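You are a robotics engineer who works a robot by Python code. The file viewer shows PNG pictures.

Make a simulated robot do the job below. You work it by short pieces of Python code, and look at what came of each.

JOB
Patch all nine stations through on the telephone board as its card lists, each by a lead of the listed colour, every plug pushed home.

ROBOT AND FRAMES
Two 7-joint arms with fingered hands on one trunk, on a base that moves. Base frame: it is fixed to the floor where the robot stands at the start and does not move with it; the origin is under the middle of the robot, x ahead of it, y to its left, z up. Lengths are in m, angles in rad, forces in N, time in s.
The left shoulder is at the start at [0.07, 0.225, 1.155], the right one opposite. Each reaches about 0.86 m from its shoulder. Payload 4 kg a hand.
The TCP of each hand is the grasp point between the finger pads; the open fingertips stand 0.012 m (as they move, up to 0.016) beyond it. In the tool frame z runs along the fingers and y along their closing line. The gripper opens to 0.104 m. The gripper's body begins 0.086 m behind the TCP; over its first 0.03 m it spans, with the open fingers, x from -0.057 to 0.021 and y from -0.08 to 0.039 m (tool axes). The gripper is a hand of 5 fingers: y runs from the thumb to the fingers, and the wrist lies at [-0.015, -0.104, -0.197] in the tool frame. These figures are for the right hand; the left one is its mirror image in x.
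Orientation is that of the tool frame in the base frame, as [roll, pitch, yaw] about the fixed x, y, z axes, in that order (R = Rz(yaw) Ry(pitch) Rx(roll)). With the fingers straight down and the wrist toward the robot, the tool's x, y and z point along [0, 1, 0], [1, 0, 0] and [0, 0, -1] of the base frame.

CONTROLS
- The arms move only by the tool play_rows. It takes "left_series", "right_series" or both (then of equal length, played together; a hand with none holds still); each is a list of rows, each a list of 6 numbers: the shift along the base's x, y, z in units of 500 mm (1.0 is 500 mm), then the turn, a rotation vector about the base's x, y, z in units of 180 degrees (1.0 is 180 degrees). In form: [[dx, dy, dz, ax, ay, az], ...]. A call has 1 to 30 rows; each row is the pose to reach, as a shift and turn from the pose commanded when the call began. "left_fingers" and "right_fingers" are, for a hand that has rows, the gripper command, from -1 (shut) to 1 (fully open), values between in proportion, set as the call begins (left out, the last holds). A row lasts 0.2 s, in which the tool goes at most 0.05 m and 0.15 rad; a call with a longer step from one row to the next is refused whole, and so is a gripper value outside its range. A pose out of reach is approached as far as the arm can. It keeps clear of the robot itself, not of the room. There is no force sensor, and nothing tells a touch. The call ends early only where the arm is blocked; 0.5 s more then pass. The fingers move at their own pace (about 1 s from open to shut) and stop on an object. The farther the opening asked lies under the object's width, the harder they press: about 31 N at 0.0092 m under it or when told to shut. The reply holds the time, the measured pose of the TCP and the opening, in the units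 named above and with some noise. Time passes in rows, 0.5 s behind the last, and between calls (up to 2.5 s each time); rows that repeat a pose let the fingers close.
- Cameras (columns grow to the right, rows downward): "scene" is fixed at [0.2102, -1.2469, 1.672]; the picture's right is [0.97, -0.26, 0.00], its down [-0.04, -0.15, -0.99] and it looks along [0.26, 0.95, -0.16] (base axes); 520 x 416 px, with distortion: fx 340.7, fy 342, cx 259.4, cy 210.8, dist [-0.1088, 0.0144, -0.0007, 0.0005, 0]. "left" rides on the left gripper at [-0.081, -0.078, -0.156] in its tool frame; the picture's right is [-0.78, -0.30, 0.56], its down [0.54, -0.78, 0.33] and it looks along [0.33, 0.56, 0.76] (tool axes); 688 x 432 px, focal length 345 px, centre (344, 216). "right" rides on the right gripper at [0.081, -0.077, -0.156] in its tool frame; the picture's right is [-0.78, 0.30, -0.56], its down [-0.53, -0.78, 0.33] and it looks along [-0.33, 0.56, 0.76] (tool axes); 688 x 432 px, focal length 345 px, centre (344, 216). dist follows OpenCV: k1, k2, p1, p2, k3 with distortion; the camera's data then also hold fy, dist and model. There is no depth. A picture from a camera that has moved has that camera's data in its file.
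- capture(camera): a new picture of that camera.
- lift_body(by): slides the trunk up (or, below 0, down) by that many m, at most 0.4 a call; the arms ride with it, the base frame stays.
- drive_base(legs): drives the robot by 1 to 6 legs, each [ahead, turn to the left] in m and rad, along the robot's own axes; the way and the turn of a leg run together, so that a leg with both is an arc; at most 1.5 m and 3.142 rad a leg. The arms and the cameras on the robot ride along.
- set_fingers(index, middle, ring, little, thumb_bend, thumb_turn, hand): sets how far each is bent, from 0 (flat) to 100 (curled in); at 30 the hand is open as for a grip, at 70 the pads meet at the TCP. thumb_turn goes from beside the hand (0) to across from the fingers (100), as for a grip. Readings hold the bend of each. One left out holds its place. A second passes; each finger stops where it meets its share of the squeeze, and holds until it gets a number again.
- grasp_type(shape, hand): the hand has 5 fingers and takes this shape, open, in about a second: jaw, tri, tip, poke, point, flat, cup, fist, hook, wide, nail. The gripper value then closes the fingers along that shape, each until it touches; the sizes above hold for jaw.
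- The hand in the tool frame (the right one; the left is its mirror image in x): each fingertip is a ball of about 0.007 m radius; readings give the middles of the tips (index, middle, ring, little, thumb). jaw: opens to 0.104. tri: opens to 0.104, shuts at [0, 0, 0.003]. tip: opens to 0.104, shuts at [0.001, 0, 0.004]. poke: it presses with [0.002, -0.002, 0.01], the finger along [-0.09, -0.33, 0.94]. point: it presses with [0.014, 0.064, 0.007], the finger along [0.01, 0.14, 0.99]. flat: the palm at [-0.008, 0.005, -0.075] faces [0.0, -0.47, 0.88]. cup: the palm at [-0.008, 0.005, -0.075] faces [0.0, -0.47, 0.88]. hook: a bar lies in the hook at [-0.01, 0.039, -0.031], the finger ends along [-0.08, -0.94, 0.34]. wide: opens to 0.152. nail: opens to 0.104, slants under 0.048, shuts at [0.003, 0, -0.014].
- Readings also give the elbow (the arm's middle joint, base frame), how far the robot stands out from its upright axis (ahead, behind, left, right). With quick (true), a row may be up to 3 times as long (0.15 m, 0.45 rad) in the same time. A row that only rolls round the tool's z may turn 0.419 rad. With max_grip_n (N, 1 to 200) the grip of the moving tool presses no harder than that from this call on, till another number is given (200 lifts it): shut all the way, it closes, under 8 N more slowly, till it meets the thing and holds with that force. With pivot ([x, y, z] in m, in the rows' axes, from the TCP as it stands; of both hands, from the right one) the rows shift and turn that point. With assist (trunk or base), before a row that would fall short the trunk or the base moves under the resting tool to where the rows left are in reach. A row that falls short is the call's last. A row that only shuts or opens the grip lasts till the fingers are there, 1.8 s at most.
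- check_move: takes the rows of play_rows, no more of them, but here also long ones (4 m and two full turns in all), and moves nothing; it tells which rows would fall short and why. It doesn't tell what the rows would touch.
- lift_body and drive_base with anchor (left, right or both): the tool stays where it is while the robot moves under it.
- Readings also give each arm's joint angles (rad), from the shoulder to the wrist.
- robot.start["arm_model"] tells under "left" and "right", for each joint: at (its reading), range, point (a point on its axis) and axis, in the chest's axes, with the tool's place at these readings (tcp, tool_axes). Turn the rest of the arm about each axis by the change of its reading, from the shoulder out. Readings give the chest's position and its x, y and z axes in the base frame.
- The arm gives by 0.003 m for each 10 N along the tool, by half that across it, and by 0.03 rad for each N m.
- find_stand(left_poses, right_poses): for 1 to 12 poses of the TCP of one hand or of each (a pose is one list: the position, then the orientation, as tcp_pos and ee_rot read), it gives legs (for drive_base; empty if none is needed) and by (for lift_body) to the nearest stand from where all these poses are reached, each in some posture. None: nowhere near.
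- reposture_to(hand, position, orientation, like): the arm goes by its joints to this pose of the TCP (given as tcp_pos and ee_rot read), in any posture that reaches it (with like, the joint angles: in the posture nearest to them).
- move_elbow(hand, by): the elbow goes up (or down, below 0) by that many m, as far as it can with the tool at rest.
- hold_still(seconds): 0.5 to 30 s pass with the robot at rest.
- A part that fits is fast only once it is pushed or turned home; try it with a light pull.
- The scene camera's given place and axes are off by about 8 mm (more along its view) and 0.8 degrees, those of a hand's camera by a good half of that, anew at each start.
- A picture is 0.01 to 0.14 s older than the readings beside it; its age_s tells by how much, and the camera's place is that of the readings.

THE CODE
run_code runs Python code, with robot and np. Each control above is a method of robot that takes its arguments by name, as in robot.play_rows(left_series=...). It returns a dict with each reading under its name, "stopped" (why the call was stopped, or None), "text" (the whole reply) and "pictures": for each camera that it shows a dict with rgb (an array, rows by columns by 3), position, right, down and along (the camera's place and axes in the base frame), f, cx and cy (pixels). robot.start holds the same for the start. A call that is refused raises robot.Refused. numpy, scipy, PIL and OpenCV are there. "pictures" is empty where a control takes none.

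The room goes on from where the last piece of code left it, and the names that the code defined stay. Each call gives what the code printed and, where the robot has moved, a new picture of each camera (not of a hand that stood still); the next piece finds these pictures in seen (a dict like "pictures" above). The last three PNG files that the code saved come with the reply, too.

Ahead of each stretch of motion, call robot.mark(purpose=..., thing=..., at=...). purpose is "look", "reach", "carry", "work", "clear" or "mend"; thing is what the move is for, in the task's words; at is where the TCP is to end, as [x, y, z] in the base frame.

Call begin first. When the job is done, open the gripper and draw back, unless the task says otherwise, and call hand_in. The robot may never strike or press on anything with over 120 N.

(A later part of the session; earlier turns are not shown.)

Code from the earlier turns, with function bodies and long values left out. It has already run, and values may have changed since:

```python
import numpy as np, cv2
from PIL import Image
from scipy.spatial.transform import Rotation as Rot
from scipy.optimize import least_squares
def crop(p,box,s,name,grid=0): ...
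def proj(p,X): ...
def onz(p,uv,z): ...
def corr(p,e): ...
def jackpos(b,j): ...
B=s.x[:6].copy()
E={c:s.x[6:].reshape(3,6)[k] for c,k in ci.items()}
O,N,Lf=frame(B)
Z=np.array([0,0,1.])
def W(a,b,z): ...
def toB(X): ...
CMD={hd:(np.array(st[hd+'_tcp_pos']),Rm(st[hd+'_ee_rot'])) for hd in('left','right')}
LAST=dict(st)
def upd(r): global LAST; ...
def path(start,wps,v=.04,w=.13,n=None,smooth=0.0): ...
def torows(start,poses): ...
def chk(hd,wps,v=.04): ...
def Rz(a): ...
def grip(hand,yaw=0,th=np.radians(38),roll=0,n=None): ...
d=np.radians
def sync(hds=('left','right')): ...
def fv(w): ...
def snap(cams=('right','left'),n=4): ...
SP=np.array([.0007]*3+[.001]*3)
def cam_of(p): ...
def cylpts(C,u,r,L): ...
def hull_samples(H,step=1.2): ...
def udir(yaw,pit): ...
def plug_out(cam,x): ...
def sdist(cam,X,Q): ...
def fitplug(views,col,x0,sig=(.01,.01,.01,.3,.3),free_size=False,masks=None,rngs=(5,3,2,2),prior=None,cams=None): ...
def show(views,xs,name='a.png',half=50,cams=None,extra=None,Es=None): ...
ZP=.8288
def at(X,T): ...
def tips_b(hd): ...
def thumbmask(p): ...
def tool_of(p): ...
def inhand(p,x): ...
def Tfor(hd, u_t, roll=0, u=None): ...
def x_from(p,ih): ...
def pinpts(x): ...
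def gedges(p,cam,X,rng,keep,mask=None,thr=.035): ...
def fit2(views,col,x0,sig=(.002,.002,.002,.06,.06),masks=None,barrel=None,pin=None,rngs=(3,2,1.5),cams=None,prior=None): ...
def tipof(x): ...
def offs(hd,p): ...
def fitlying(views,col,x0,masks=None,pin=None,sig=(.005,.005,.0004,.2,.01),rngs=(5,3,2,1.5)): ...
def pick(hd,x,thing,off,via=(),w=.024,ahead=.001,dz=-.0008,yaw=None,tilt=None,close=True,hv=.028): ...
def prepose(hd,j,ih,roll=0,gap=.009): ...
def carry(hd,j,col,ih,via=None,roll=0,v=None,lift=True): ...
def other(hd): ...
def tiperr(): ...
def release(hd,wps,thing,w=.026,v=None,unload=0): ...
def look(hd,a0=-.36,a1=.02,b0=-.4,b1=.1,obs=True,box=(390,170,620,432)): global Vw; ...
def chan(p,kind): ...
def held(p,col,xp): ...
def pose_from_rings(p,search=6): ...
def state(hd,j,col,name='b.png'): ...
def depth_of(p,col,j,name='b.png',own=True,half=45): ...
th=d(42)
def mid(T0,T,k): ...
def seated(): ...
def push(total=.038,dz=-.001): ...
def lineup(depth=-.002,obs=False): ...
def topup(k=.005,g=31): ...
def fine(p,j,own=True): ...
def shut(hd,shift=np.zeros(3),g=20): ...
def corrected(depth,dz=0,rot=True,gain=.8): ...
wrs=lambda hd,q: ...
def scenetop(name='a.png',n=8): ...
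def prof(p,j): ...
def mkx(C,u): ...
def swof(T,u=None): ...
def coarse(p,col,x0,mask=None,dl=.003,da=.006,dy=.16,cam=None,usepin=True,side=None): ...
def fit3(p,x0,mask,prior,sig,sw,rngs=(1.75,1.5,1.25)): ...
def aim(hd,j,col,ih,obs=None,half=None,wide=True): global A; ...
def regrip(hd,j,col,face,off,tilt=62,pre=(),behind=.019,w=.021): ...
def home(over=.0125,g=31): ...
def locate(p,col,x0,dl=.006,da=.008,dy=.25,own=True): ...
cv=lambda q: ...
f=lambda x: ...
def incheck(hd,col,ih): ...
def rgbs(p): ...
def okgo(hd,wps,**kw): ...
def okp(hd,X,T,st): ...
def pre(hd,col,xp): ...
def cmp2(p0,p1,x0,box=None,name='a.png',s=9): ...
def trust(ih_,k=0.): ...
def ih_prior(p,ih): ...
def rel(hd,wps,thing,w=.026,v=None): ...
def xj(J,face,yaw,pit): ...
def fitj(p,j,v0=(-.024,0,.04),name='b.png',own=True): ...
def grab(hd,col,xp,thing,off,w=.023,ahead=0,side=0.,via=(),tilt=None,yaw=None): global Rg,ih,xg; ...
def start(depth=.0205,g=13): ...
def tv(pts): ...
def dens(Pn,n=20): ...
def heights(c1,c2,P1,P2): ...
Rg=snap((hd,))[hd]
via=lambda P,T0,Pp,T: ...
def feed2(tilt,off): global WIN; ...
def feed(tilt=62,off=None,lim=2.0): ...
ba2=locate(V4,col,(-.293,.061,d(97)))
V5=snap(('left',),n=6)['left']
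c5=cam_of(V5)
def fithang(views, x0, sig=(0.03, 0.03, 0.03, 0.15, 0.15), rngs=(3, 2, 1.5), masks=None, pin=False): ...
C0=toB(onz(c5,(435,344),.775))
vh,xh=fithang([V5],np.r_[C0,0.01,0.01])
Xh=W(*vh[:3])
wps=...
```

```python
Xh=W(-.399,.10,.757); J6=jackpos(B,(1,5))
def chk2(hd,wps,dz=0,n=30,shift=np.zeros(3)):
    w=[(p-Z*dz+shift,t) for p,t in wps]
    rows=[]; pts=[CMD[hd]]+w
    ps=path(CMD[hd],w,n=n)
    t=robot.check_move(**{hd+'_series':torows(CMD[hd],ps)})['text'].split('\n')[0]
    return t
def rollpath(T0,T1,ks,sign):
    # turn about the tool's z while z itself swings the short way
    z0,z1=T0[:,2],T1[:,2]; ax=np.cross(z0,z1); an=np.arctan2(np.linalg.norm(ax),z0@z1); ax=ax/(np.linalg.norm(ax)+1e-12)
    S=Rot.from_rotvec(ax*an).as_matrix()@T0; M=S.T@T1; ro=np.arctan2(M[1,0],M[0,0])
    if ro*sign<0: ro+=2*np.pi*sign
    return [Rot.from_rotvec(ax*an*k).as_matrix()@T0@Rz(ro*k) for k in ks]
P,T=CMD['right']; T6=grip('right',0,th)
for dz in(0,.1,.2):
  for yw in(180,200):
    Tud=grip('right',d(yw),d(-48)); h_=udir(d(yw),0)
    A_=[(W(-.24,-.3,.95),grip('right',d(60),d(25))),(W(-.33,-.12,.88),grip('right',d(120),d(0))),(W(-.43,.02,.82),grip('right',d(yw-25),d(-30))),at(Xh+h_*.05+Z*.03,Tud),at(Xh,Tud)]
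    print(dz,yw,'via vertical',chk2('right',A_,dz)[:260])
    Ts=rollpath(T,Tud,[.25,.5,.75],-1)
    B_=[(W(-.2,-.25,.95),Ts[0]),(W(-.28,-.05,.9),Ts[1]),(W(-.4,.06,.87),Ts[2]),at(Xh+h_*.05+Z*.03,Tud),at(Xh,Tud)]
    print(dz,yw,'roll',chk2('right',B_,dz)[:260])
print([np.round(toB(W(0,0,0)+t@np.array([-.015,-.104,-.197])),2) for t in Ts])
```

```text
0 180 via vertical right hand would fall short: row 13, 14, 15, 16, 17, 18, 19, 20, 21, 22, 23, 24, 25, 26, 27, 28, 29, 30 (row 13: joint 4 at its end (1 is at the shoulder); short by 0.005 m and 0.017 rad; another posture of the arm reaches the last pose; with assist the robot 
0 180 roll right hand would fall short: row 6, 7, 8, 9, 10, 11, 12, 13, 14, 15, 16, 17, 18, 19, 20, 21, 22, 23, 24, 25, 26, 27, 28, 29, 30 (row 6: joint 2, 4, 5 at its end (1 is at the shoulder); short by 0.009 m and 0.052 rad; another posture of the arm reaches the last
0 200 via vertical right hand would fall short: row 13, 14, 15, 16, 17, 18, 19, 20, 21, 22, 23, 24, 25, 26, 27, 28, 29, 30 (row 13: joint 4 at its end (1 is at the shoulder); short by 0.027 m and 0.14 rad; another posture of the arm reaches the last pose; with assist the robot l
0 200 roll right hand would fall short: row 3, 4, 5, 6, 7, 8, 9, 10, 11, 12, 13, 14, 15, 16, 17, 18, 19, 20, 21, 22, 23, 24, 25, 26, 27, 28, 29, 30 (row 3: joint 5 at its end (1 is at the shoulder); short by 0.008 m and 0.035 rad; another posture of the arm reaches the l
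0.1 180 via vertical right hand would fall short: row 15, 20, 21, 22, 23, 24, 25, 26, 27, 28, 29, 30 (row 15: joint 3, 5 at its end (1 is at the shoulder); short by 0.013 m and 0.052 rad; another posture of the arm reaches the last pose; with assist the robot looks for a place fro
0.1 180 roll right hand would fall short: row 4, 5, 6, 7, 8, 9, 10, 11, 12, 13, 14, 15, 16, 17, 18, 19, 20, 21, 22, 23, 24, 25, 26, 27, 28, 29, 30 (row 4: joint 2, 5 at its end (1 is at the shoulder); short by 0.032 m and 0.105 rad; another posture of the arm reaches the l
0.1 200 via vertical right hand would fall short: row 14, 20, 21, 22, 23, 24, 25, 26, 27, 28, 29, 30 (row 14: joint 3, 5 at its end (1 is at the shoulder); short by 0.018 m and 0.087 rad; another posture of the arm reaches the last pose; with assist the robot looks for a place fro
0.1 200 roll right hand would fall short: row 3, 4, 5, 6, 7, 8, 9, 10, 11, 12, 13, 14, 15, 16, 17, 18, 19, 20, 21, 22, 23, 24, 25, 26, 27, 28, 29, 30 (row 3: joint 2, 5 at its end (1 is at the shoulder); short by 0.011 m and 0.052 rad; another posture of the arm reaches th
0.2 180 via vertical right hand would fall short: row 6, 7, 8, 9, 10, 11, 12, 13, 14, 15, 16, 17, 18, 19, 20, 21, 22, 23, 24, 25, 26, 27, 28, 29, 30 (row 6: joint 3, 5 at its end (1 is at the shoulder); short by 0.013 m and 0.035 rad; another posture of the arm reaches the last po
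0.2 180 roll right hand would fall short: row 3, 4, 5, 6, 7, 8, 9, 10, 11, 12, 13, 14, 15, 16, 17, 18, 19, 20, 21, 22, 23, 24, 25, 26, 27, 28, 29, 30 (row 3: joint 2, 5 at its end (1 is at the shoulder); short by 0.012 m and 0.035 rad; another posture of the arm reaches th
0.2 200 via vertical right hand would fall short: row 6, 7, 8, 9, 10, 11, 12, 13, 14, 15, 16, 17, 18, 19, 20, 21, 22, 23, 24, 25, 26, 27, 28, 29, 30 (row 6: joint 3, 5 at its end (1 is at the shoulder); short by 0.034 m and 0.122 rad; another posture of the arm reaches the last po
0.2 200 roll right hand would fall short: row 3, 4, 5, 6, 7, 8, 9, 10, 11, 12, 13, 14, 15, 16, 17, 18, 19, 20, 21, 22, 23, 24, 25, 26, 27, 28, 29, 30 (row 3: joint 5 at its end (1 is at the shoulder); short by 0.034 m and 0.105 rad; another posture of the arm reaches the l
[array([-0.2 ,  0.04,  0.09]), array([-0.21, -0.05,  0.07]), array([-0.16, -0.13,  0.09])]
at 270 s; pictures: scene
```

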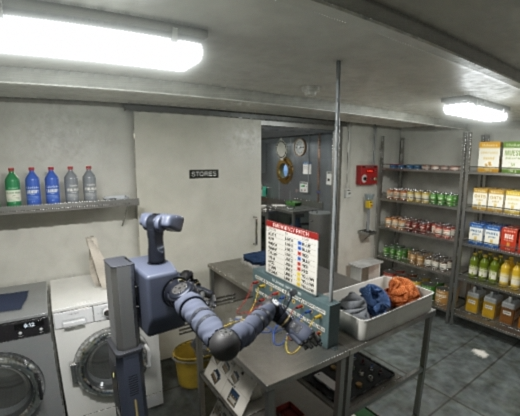

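```python
RC=np.r_[LAST['robot x, y, heading'][:2],0]; H0=LAST['robot x, y, heading'][2]
def emu(hd,wps,hdg=None,dz=0,da=0,db=0,n=30,fam=None):
    # rows as they would be after the base had been turned/shifted and the trunk lifted, the arm riding along
    D=0 if hdg is None else B[3]+d(hdg)-H0; R_=Rz(-D); sh=N*da+Lf*db+Z*dz
    w=[(RC+R_@(p-sh-RC),R_@t) for p,t in wps]
    if fam:   # mirror on to the other arm
        n_=Rz(H0)@np.array([0,1.,0]); M=np.eye(3)-2*np.outer(n_,n_); w=[(RC+M@(p-RC),M@t@np.diag([-1,1,1.])) for p,t in w]; hd=other(hd)
    t=robot.check_move(**{hd+'_series':torows(CMD[hd],path(CMD[hd],w,n=n))})['text'].split('\n')[0]
    return t.replace(' hand would fall short','').replace('(1 is at the shoulder)','').replace('with assist the robot looks for a place from which the rows are in reach','')
import re
def short(t): 
    m=re.search(r'\(row.*',t); return t if not m else m.group(0)[:120]+' last '+re.findall(r'(\d+) \(row',t)[0]
def udpath(hd,yw):
    sg=1 if hd=='right' else -1; Tud=grip(hd,d(sg*yw),d(-48)); h_=udir(d(sg*yw),0)
    return Tud,h_
for dz in(0,.1,.2):
  for yw in(180,200):
    Tud,h_=udpath('left',yw)
    w=[(W(-.40,.16,.87),grip('left',d(-140),d(0))),at(Xh+h_*.05+Z*.03,Tud),at(Xh,Tud)]
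    print('L grasp',dz,yw,short(emu('left',w,None,dz)))
for hdg in(5,-10,-20,-30):
  for dz in(0,.1):
    for rl in(0,15,30):
        w=[at(W(-.2,.08,.95),grip('left',d(-45),th)),at(J6-N*.065,grip('left',0,th,d(rl))),at(J6-N*.025,grip('left',0,th,d(rl))),at(J6-N*.005,grip('left',0,d(58),d(rl)))]
        t=emu('left',w,hdg,dz); print('L T6',hdg,dz,rl,short(t))
        if t.startswith('every'): break
```

```text
L grasp 0 180 (row 8: joint 4 at its end ; short by 0.007 m and 0.07 rad; another posture of the arm reaches the last pose; ) last 30
L grasp 0 200 (row 7: joint 4 at its end ; short by 0.005 m and 0.035 rad; another posture of the arm reaches the last pose; ) last 29
L grasp 0.1 180 every row is in reach
L grasp 0.1 200 every row is in reach
L grasp 0.2 180 every row is in reach
L grasp 0.2 200 every row is in reach
L T6 5 0 0 (row 23: the arm would meet the robot's body; short by 0.004 m and 0.017 rad; no clear posture reaches the last pose fro last 30
L T6 5 0 15 (row 25: the arm would meet the robot's body; short by 0.019 m and 0.07 rad; no clear posture reaches the last pose from last 30
L T6 5 0 30 (row 26: the arm would meet the robot's body; short by 0.008 m and 0.0 rad; no clear posture reaches the last pose from  last 30
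L T6 5 0.1 0 (row 23: the arm would meet the robot's body; short by 0.017 m and 0.07 rad; no clear posture reaches the last pose from last 30
L T6 5 0.1 15 (row 24: the arm would meet the robot's body; short by 0.013 m and 0.052 rad; no clear posture reaches the last pose fro last 30
L T6 5 0.1 30 (row 25: the arm would meet the robot's body; short by 0.007 m and 0.035 rad; no clear posture reaches the last pose fro last 30
L T6 -10 0 0 (row 6: joint 4 at its end ; short by 0.006 m and 0.07 rad; another posture of the arm reaches the last pose; ) last 30
L T6 -10 0 15 (row 6: joint 4 at its end ; short by 0.006 m and 0.087 rad; another posture of the arm reaches the last pose; ) last 28
L T6 -10 0 30 (row 6: joint 4 at its end ; short by 0.008 m and 0.087 rad; another posture of the arm reaches the last pose; ) last 26
L T6 -10 0.1 0 (row 25: the arm would meet the robot's body; short by 0.007 m and 0.035 rad; the last pose is in reach with the trunk m last 27
L T6 -10 0.1 15 every row is in reach
L T6 -20 0 0 (row 5: joint 4 at its end ; short by 0.008 m and 0.087 rad; another posture of the arm reaches the last pose; ) last 27
L T6 -20 0 15 (row 5: joint 4 at its end ; short by 0.008 m and 0.105 rad; another posture of the arm reaches the last pose; ) last 27
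L T6 -20 0 30 (row 5: joint 4 at its end ; short by 0.008 m and 0.105 rad; another posture of the arm reaches the last pose; ) last 26
L T6 -20 0.1 0 (row 8: joint 4 at its end ; short by 0.005 m and 0.105 rad; another posture of the arm reaches the last pose; ) last 14
L T6 -20 0.1 15 (row 7: joint 4 at its end ; short by 0.007 m and 0.087 rad; another posture of the arm reaches the last pose; ) last 14
L T6 -20 0.1 30 (row 7: joint 4 at its end ; short by 0.007 m and 0.105 rad; another posture of the arm reaches the last pose; ) last 13
L T6 -30 0 0 (row 4: joint 4 at its end ; short by 0.008 m and 0.07 rad; another posture of the arm reaches the last pose; ) last 28
L T6 -30 0 15 (row 4: joint 4 at its end ; short by 0.009 m and 0.087 rad; another posture of the arm reaches the last pose; ) last 26
L T6 -30 0 30 (row 4: joint 4 at its end ; short by 0.01 m and 0.105 rad; another posture of the arm reaches the last pose; ) last 26
L T6 -30 0.1 0 (row 5: joint 4 at its end ; short by 0.005 m and 0.052 rad; another posture of the arm reaches the last pose; ) last 22
L T6 -30 0.1 15 (row 5: joint 4 at its end ; short by 0.008 m and 0.07 rad; another posture of the arm reaches the last pose; ) last 22
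L T6 -30 0.1 30 (row 5: joint 4 at its end ; short by 0.01 m and 0.105 rad; another posture of the arm reaches the last pose; ) last 20
at 270 s; pictures: scene
```

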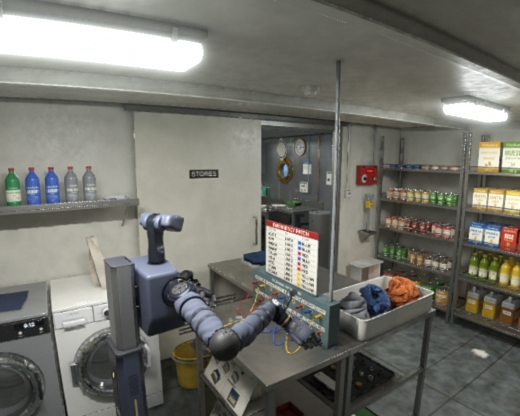

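```python
def emu2(hd,wps,hdg=None,dz=0,da=0,db=0,fam=None,sub=2):
    D=0 if hdg is None else B[3]+d(hdg)-H0; R_=Rz(-D); sh=N*da+Lf*db+Z*dz
    w=[(RC+R_@(p-sh-RC),R_@t) for p,t in wps]
    if fam:
        n_=Rz(H0)@np.array([0,1.,0]); M=np.eye(3)-2*np.outer(n_,n_); w=[(RC+M@(p-RC),M@t@np.diag([-1,1,1.])) for p,t in w]; hd=other(hd)
    rows=[]; prev=CMD[hd]
    for q in w: rows+=path(prev,[q],n=sub); prev=q
    t=robot.check_move(**{hd+'_series':torows(CMD[hd],rows)})['text'].split('\n')[0]
    return t.replace(' hand would fall short','').replace('(1 is at the shoulder)','').replace('with assist the robot looks for a place from which the rows are in reach','').replace('another posture of the arm reaches the last pose','')[:130]
def chainY(yw,rl):
    Tud,h_=udpath('left',yw)
    return [(W(-.39,.14,.85),grip('left',d(-140),d(0))),at(Xh+h_*.05+Z*.03,Tud),at(Xh,Tud),at(Xh+Z*.10,Tud),at(W(-.31,.05,.90),grip('left',d(-130),d(-10))),at(W(-.2,.0,.94),grip('left',d(-60),d(25))),at(J6-N*.09,grip('left',0,th,d(rl))),at(J6-N*.025,grip('left',0,th,d(rl))),at(J6-N*.005,grip('left',0,d(58),d(rl)))]
for hdg in(-10,-15,-20):
  for dz in(.1,.16,.22):
    for rl in(0,12):
        try: t=emu2('left',chainY(190,rl),hdg,dz)
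        except Exception as e: t='refused '+str(e)[:100]
        print(hdg,dz,rl,t)
        if t.startswith('every'): break
```

```text
-10 0.1 0 left: row 14, 15, 16, 17 (row 14: the arm would meet the robot's body; short by 0.038 m and 0.314 rad; the last pose is in reach w
-10 0.1 12 every row is in reach
-10 0.16 0 left: row 16, 17, 18 (row 16: the arm would meet the robot's body; short by 0.032 m and 0.0 rad; the last pose is in reach with th
-10 0.16 12 left: row 18 (row 18: the arm would meet the robot's body; short by 0.008 m and 0.14 rad; the last pose is in reach with the trunk
-10 0.22 0 left: row 14, 15, 16, 17, 18 (row 14: the arm would meet the robot's body; short by 0.016 m and 0.14 rad; the last pose is in reac
-10 0.22 12 left: row 16, 17, 18 (row 16: the arm would meet the robot's body; short by 0.007 m and 0.0 rad; the last pose is in reach with th
-15 0.1 0 left: row 2, 14, 15 (row 2: joint 4 at its end ; short by 0.071 m and 0.279 rad; ; )
-15 0.1 12 left: row 2 (row 2: joint 4 at its end ; short by 0.071 m and 0.279 rad; ; )
-15 0.16 0 every row is in reach
-15 0.22 0 left: row 16, 17, 18 (row 16: the arm would meet the robot's body; short by 0.021 m and 0.0 rad; the last pose is in reach with th
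-15 0.22 12 left: row 18 (row 18: the arm would meet the robot's body; short by 0.009 m and 0.157 rad; ; )
-20 0.1 0 left: row 1, 2, 3, 4, 9, 10, 14 (row 1: joint 4 at its end ; short by 0.011 m and 0.035 rad; ; )
-20 0.1 12 left: row 1, 2, 3, 4, 9, 10 (row 1: joint 4 at its end ; short by 0.011 m and 0.035 rad; ; )
-20 0.16 0 every row is in reach
-20 0.22 0 left: row 18 (row 18: joint 7 at its end ; short by 0.005 m and 0.07 rad; ; )
-20 0.22 12 every row is in reach
at 270 s; pictures: scene
```

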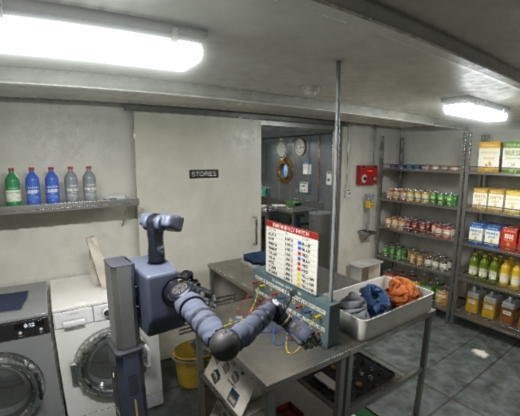

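```python
J3=jackpos(B,(1,2)); J1=jackpos(B,(0,0)); X2=W(ba2[0],ba2[1],ZP); X1=W(-.203,.150,ZP)
def ins(hd,J,rl,t2=58): return [at(J-N*.09,grip(hd,0,th,d(rl))),at(J-N*.025,grip(hd,0,th,d(rl))),at(J-N*.005,grip(hd,0,d(t2),d(rl)))]
g=lambda y,t=42,hd='right':grip(hd,d(y),d(t))
for nm,J in(('T3',J3),('L1',J1)):
  for hdg in(5,15,25):
    for dz in(0,.1):
      for rl in(0,15,30):
        w=[at(W(-.22,-.15,.95),g(50)),at(X2-Lf*.04+Z*.07,g(95)),at(X2,g(95)),at(X2+Z*.08,g(85)),at(W(-.19,toB(J)[1]-.03,.95),g(45))]+ins('right',J,rl)
        t=emu2('right',w,hdg,dz)
        if t.startswith('every'): break
      print('R BA2',nm,hdg,dz,rl,t)
gl=lambda y,t=42:grip('left',d(y),d(t))
for hdg,dz in((-20,.16),(-20,.05),(5,.1)):
    for tl in(0,20):
        w=[at(X1+Z*.1,gl(-110,20)),at(X1+Z*.07,gl(-190,tl)),at(X1,gl(-190,tl)),at(W(-.25,.2,ZP),gl(-120,20)),at(W(-.25,.2,ZP),gl(-100,42)),at(W(-.2,.24,.9),gl(-50))]+ins('left',J1,0)
        print('L BA1',hdg,dz,tl,emu2('left',w,hdg,dz))
        w=[at(X2+Z*.1,gl(-120,10)),at(X2+Z*.07,gl(-190,0)),at(X2+Z*.07,gl(-265,tl)),at(X2,gl(-265,tl)),at(X2+Z*.05,gl(-190,tl))]
        print('L BA2',hdg,dz,tl,emu2('left',w,hdg,dz))
```

```text
R BA2 T3 5 0 30 right: row 2, 3, 4, 5, 6, 7, 8, 9, 10 (row 2: joint 4 at its end ; short by 0.109 m and 0.332 rad; ; )
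R BA2 T3 5 0.1 30 right: row 2, 3, 8, 9, 10, 11, 12, 13, 14, 15, 16 (row 2: joint 3, 5 at its end ; short by 0.151 m and 0.419 rad; ; )
R BA2 T3 15 0 30 right: row 2, 3, 4, 5, 6, 7, 8, 9, 10, 11 (row 2: joint 4 at its end ; short by 0.099 m and 0.297 rad; ; )
R BA2 T3 15 0.1 30 right: row 2, 3, 4, 5, 6, 7, 8, 9, 10, 11, 12 (row 2: joint 3, 5 at its end ; short by 0.12 m and 0.314 rad; ; )
R BA2 T3 25 0 30 right: row 2, 3, 4, 5, 6, 7, 8, 9, 10, 11, 12 (row 2: joint 4 at its end ; short by 0.096 m and 0.262 rad; ; )
R BA2 T3 25 0.1 30 right: row 2, 3, 4, 5, 6, 7, 8, 9, 10, 11, 12, 13, 14, 15, 16 (row 2: joint 5 at its end ; short by 0.112 m and 0.244 rad; ; )
R BA2 L1 5 0 30 right: row 2, 3, 4, 5, 6, 7, 8, 9, 10, 14, 15, 16 (row 2: joint 4 at its end ; short by 0.109 m and 0.332 rad; no clear posture re
R BA2 L1 5 0.1 30 right: row 2, 3, 8, 9, 10, 11, 12, 13, 14, 15, 16 (row 2: joint 3, 5 at its end ; short by 0.151 m and 0.419 rad; no clear posture
R BA2 L1 15 0 30 right: row 2, 3, 4, 5, 6, 7, 8, 9, 10, 11 (row 2: joint 4 at its end ; short by 0.099 m and 0.297 rad; ; )
R BA2 L1 15 0.1 30 right: row 2, 3, 4, 5, 6, 7, 8, 9, 10, 11, 12 (row 2: joint 3, 5 at its end ; short by 0.12 m and 0.314 rad; ; )
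R BA2 L1 25 0 30 right: row 2, 3, 4, 5, 6, 7, 8, 9, 10, 11, 12 (row 2: joint 4 at its end ; short by 0.096 m and 0.262 rad; ; )
R BA2 L1 25 0.1 30 right: row 2, 3, 4, 5, 6, 7, 8, 9, 10, 11, 12, 13, 14, 15, 16 (row 2: joint 5 at its end ; short by 0.112 m and 0.244 rad; ; )
L BA1 -20 0.16 0 every row is in reach
L BA2 -20 0.16 0 every row is in reach
L BA1 -20 0.16 20 every row is in reach
L BA2 -20 0.16 20 every row is in reach
L BA1 -20 0.05 0 every row is in reach
L BA2 -20 0.05 0 left: row 2, 3 (row 2: joint 4 at its end ; short by 0.019 m and 0.227 rad; ; )
L BA1 -20 0.05 20 every row is in reach
L BA2 -20 0.05 20 left: row 2, 3 (row 2: joint 4 at its end ; short by 0.019 m and 0.227 rad; ; )
L BA1 5 0.1 0 every row is in reach
L BA2 5 0.1 0 every row is in reach
L BA1 5 0.1 20 every row is in reach
L BA2 5 0.1 20 every row is in reach
at 270 s; pictures: scene
```

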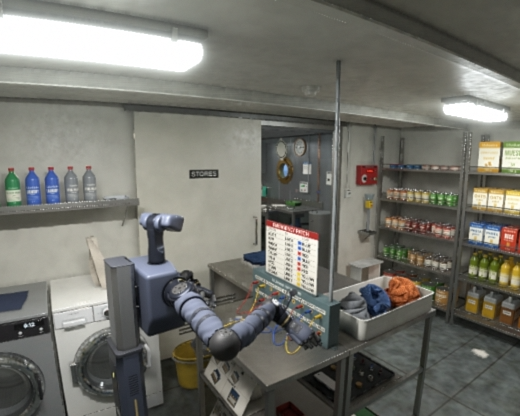

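```python
robot.mark(purpose='reach',thing='the hanging yellow plug for STERN',at=Xh.tolist())
r=upd(robot.lift_body(by=.16)); print(r['stopped'],r['chest position'])
r=upd(robot.drive_base(legs=[[0,float(B[3]+d(-19)-H0)]])); print(r['stopped'],r['robot x, y, heading'],np.degrees(r['robot x, y, heading'][2]-B[3]))
sync(); RC=np.r_[LAST['robot x, y, heading'][:2],0]; H0=LAST['robot x, y, heading'][2]; print(toB(RC),toB(CMD['left'][0]),toB(CMD['right'][0]))
V6=snap(('left',),n=6)['left']; print(pose_from_rings(V6)); s=scenetop('a.png'); crop(s,(170,270,350,390),7,'c.png'); print(SP,B)
```

```text
None [0.0945, 0.1833, 1.3094]
None [0.0918, 0.1827, -0.013] -19.133604046630378
[-0.692   0.0586  0.    ] [-0.3267  0.0381  1.0669] [-0.4411 -0.6041  1.1416]
({(0, 3): 15, (0, 4): 17, (0, 6): 15, (1, 3): 15, (1, 4): 15, (1, 5): 24, (1, 6): 17, (1, 7): 16, (1, 8): 16}, array([-0.1,  0.6,  0.7,  0. ,  0.7, -0.3]), 0.15)
[0.0007 0.0007 0.0007 0.001  0.001  0.001 ] [0.7669 0.3454 0.8811 0.3209 0.0659 0.0848]
at 275 s; pictures: scene, right, left, a.png, c.png
```

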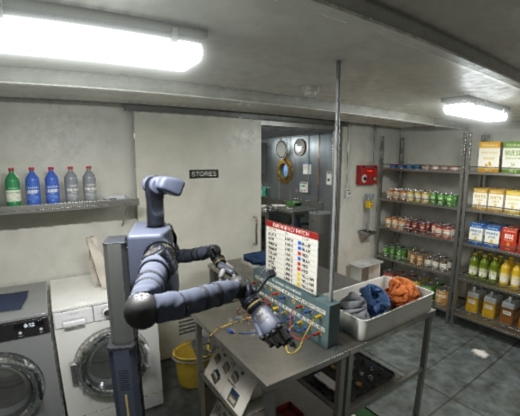

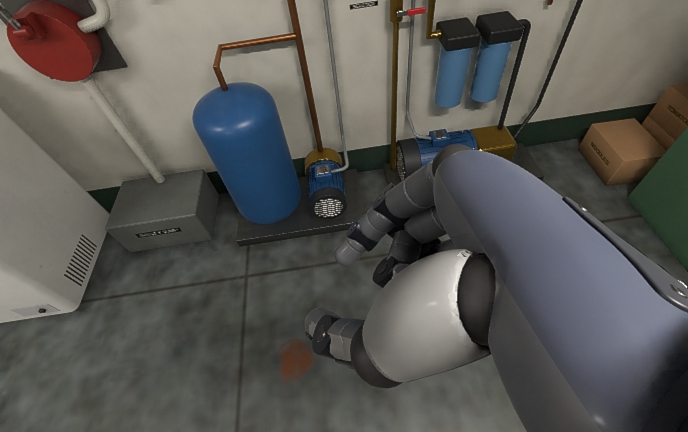

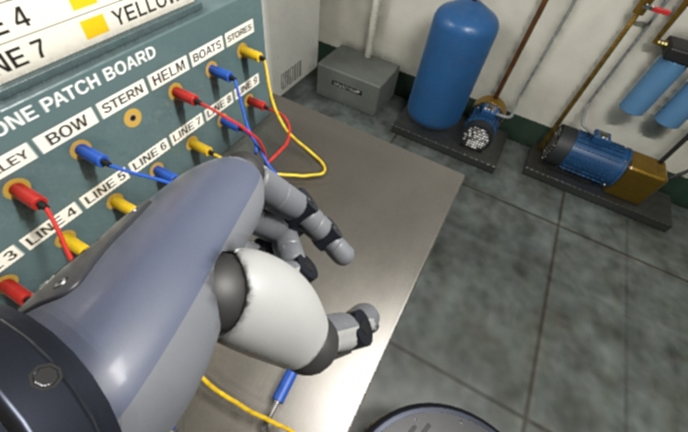

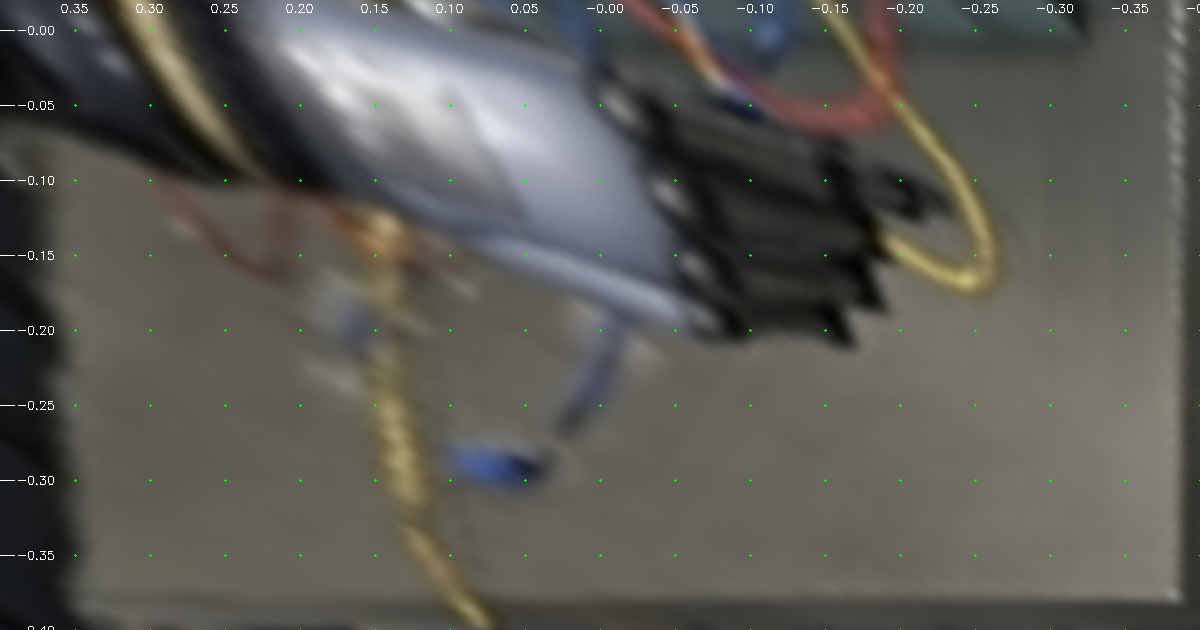

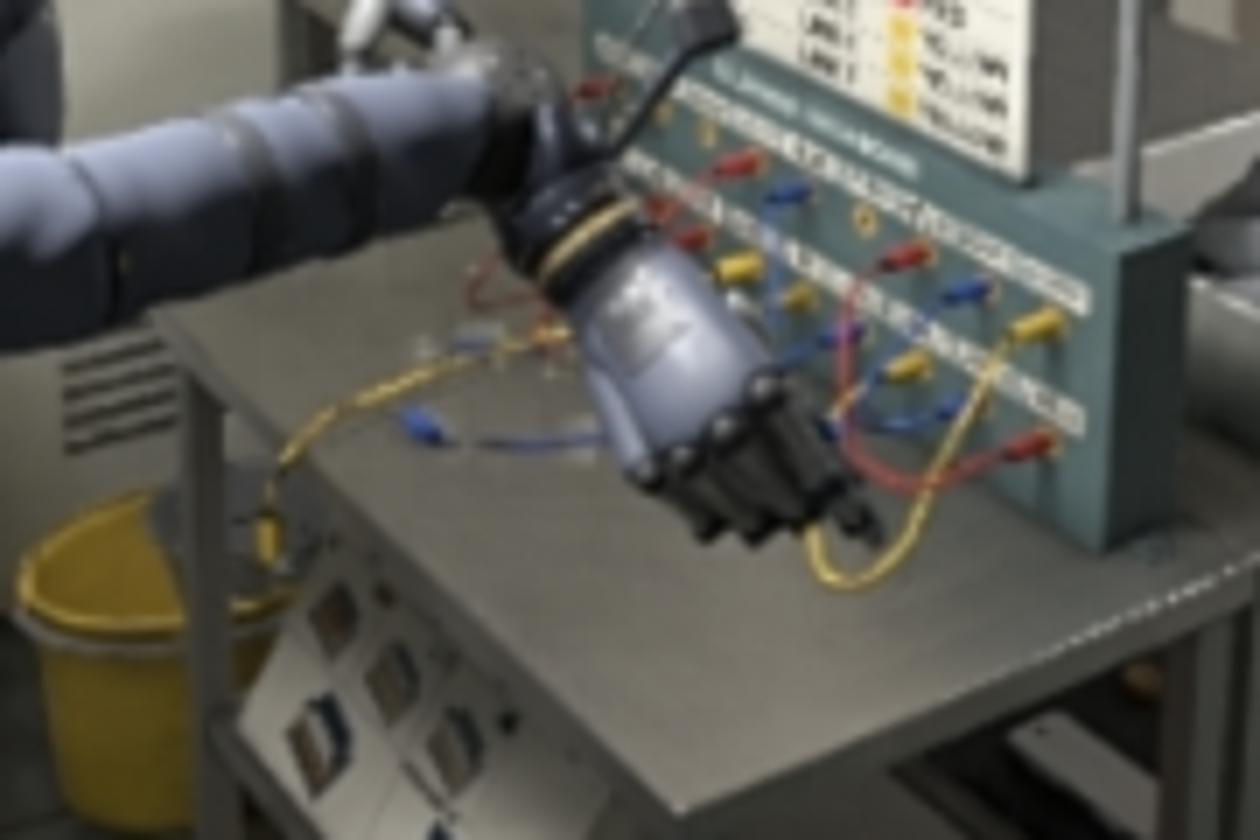

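```python
cs=corr(s,E['scene']); im=np.asarray(s['rgb'],float)[339:355,203:214]; wgt=np.clip(im[...,0]-im[...,2]-45,0,None); yy,xx=np.mgrid[339:355,203:214]; uv=np.array([(wgt*xx).sum(),(wgt*yy).sum()])/wgt.sum(); print(uv)
uv5=proj(c5,W(*vh[:3]))[0]; Xt=least_squares(lambda X:np.r_[proj(cs,X)[0]-uv,proj(c5,X)[0]-uv5],W(*vh[:3])); print(toB(Xt.x),Xt.fun); Xh=Xt.x
hd='left'; Tud,h_=udpath('left',185)
wps=[(W(-.375,.11,.93),grip('left',d(-155),d(5))),at(Xh+h_*.05+Z*.035,Tud)]
print(emu2('left',wps+chainY(185,8)[2:]))
robot.mark(purpose='reach',thing='the hanging yellow plug for STERN',at=at(Xh,Tud)[0].tolist()); okgo(hd,wps,v=.04,w=.145,f=fv(.026))
V7=snap((hd,),n=6)[hd]; V7['dv']=np.zeros(6); print(proj(cam_of(V7),Xh)); s=snap(('scene',),n=10)['scene']; crop(s,(160,300,260,380),10,'c.png');
```

```text
[207.8314 346.6079]
[-0.3991  0.1005  0.7553] [ 0.1575 -0.0377  0.0097  0.027 ]
every row is in reach
left at [-0.4524  0.104   0.7921] err mm [-0.9 -0.6 -0.6] rot [-0.001  0.004 -0.003] w 0.0277 t 277.8
[[390.4717 306.1044]]
at 278 s; pictures: scene, left, c.png
```

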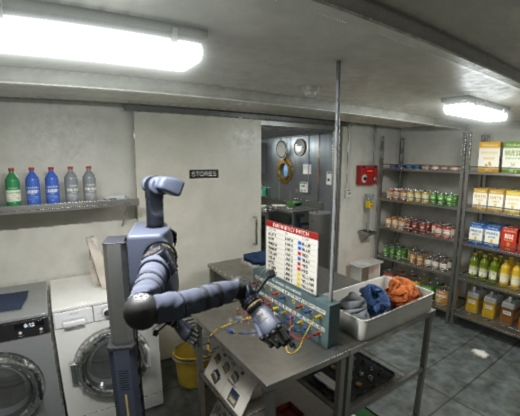

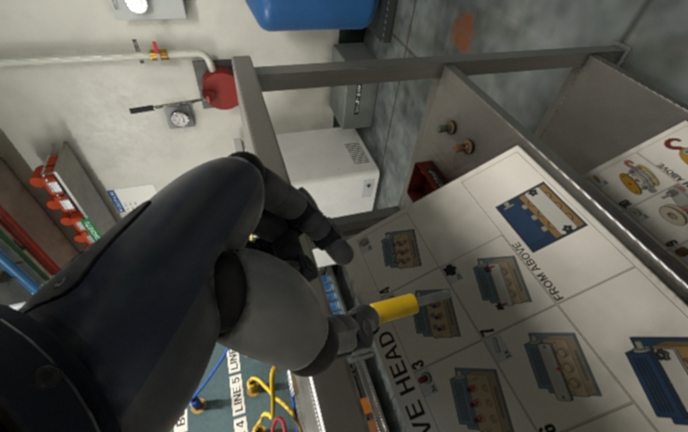

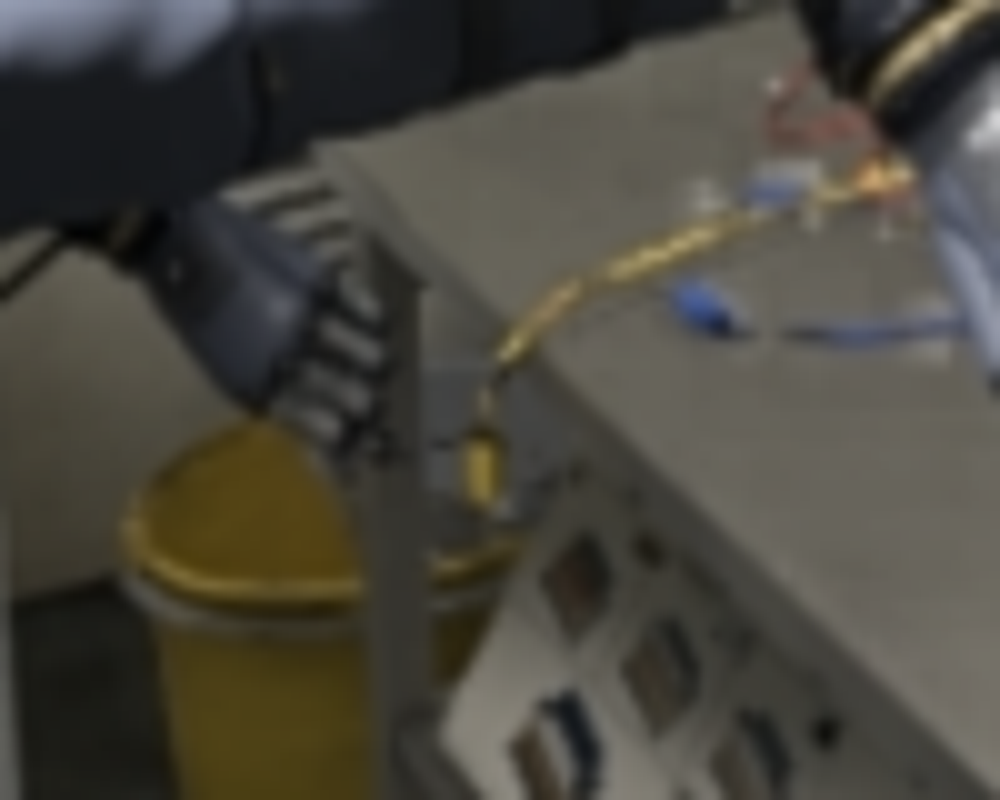

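```python
vh,xh=fithang([V5,V7],np.r_[toB(Xh),.004,.004],sig=(.004,.004,.004,.08,.08),masks=[None,thumbmask(V7)],rngs=(4,3,2,1.5)); show([V5,V7],[xh],'a.png',half=[30,60]); o,_=offs(hd,V7); print(o@N,o@Lf,o[2])
```

```text
hang [-0.3991  0.1017  0.7564  0.0007  0.0004] [44, 57]
-0.0012215232237333341 -0.0011751228812851644 5.841369336834212e-05
at 278 s; pictures: a.png
```

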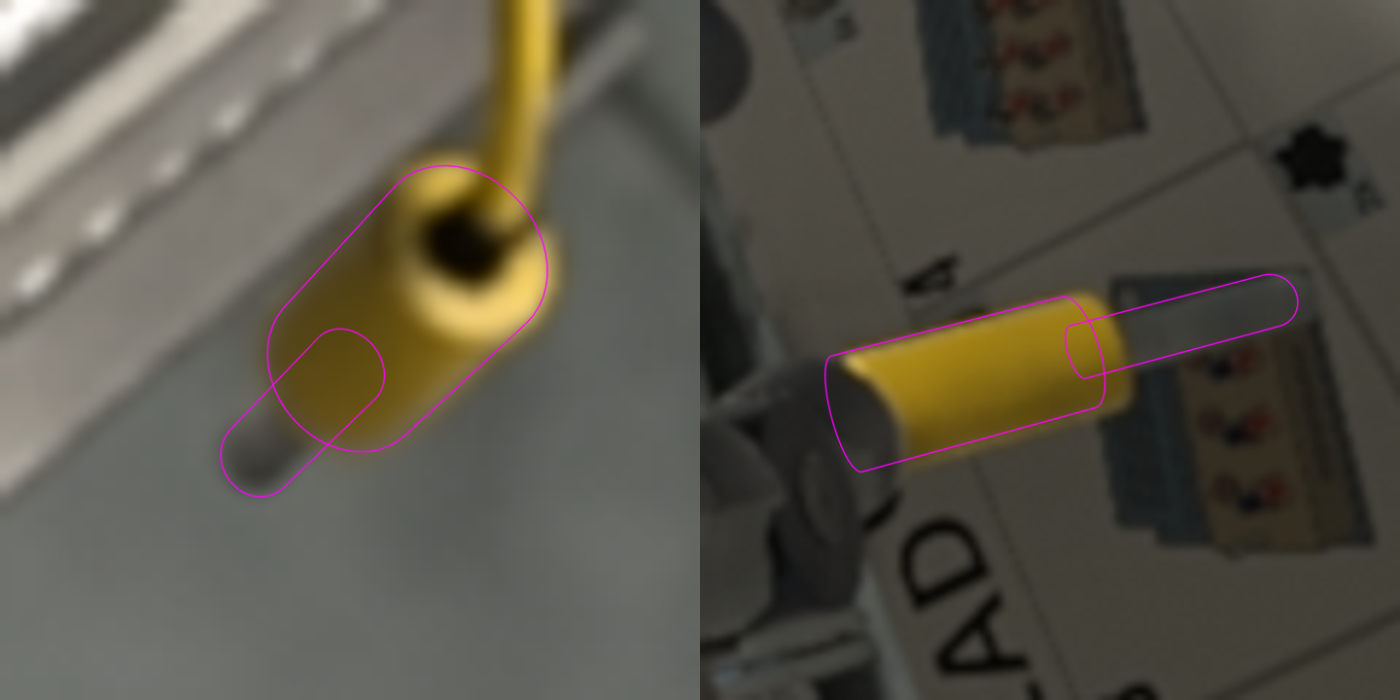

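```python
vh,xh=fithang([V5,V7],np.r_[-.3995,.1012,.7530,.004,.004],sig=(.004,.004,.004,.05,.05),masks=[None,thumbmask(V7)],rngs=(2,2,1.5)); show([V5,V7],[xh],'a.png',half=[30,60])
```

```text
hang [-0.3993  0.102   0.754  -0.0045  0.0038] [28, 71]
at 278 s; pictures: a.png
```

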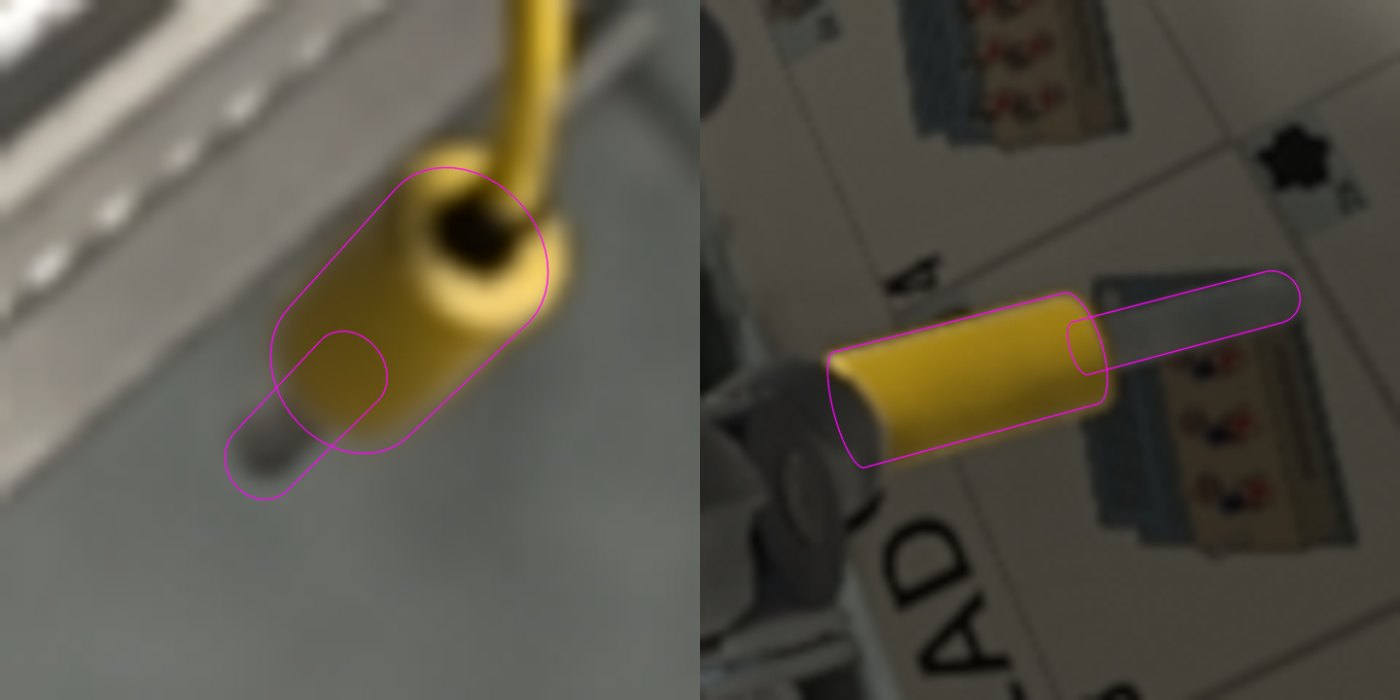

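```python
Xh=W(*vh[:3]); off=-N*.0015-Lf*.001+Z*.0003; X=Xh+Tud[:,1]*.0018-h_*.0008-off
okgo(hd,[at(X+h_*.015+Z*.004,Tud),at(X,Tud)],v=[.02,.008],f=fv(.026))
V8=snap((hd,),n=6)[hd]; V8['dv']=np.zeros(6)
v8,x8=fithang([V7,V8],vh,sig=(.002,.004,.004,.05,.05),masks=[thumbmask(V7),thumbmask(V8)],rngs=(3,2,1.5)); show([V7,V8],[x8],'a.png',half=[60,60])
P,T=tool_of(V8); print([[round(float((P+T@t-W(*v8[:3]))@e*1e3),1) for e in(-Z,Tud[:,1],h_)] for t in V8['tips'][[0,4]]])
s=snap(('scene',),n=10)['scene']; crop(s,(160,300,260,380),10,'c.png');
```

```text
left at [-0.4003  0.1014  0.7556] err mm [-0.4  0.6 -0.4] rot [-0.001  0.004 -0.001] w 0.0277 t 279.3
hang [-0.3948  0.0999  0.7521  0.0032 -0.0097] [70, 92]
[[-0.4, 20.6, 2.3], [-1.5, -20.6, 3.4]]
at 279 s; pictures: scene, left, a.png, c.png
```

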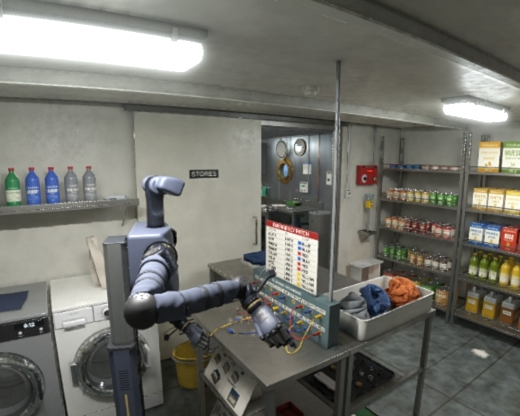

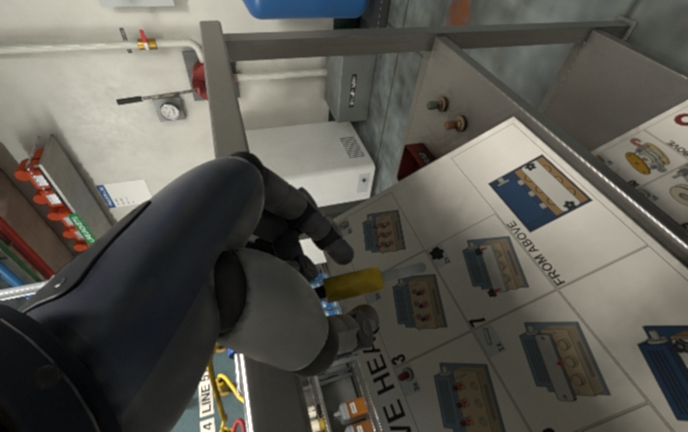

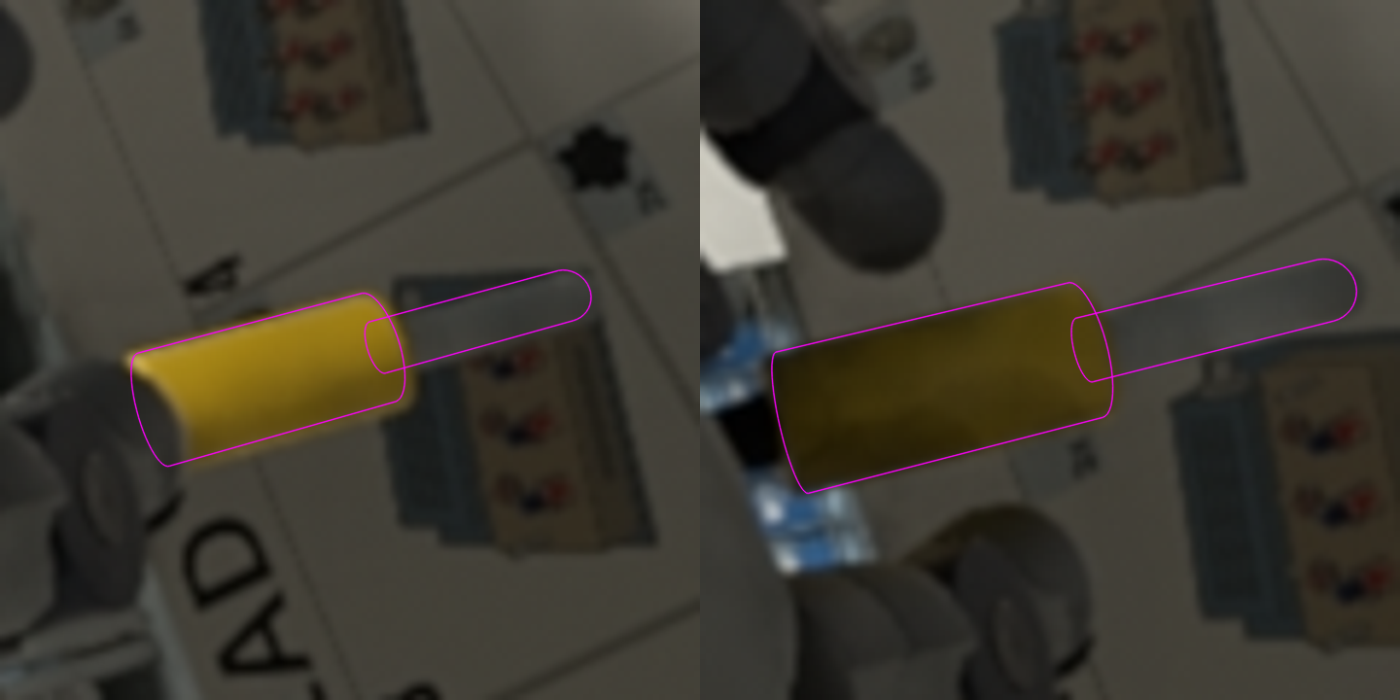

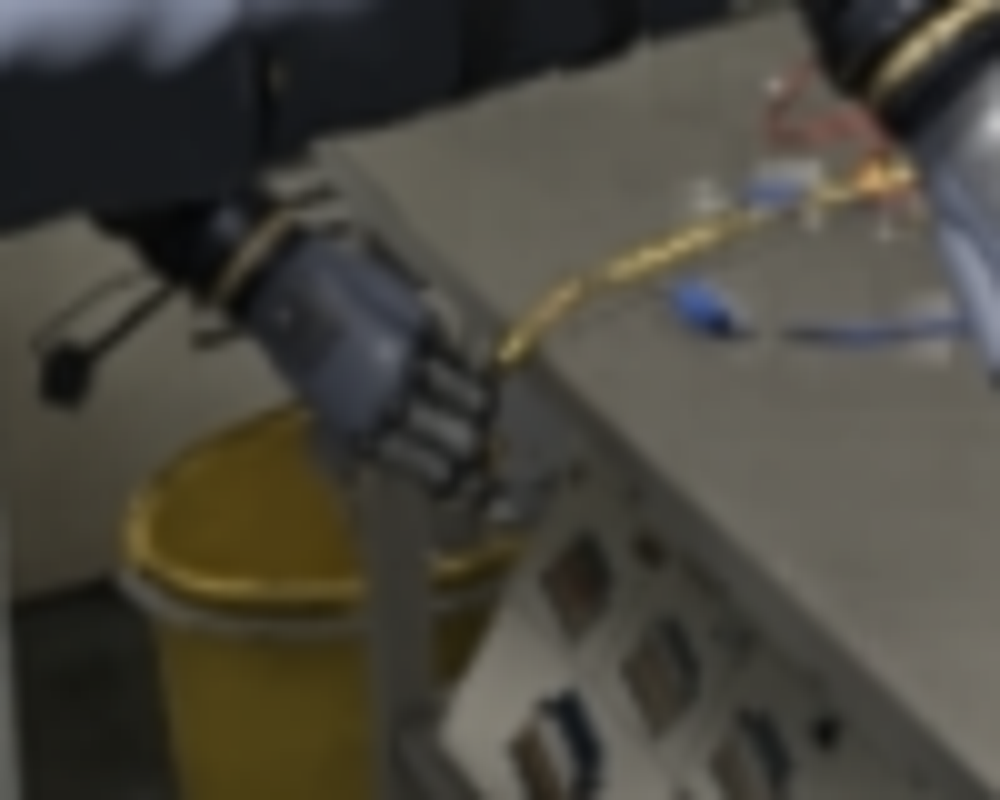

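```python
V8b=snap((hd,),n=12)[hd]; V8b['dv']=np.zeros(6)
def enh(p,box,s,g=.6,top=None):
    a=np.asarray(p['rgb'],float)[box[1]:box[3],box[0]:box[2]]; top=top or np.percentile(a,92)
    return np.asarray(Image.fromarray((np.clip(a/top,0,1)**g*255).astype(np.uint8)).resize(((box[2]-box[0])*s,(box[3]-box[1])*s),Image.BICUBIC))
box=(305,250,440,315)
Image.fromarray(np.vstack([enh(V8b,box,10,.9,75),enh(Rg,box,10,.8,170)])).save('a.png')
s=snap(('scene',),n=16)['scene']; im=np.asarray(s['rgb'],float); Image.fromarray(enh(s,(190,325,225,365),24,.8,150)).save('b.png')
```

```text
at 279 s; pictures: a.png, b.png
```

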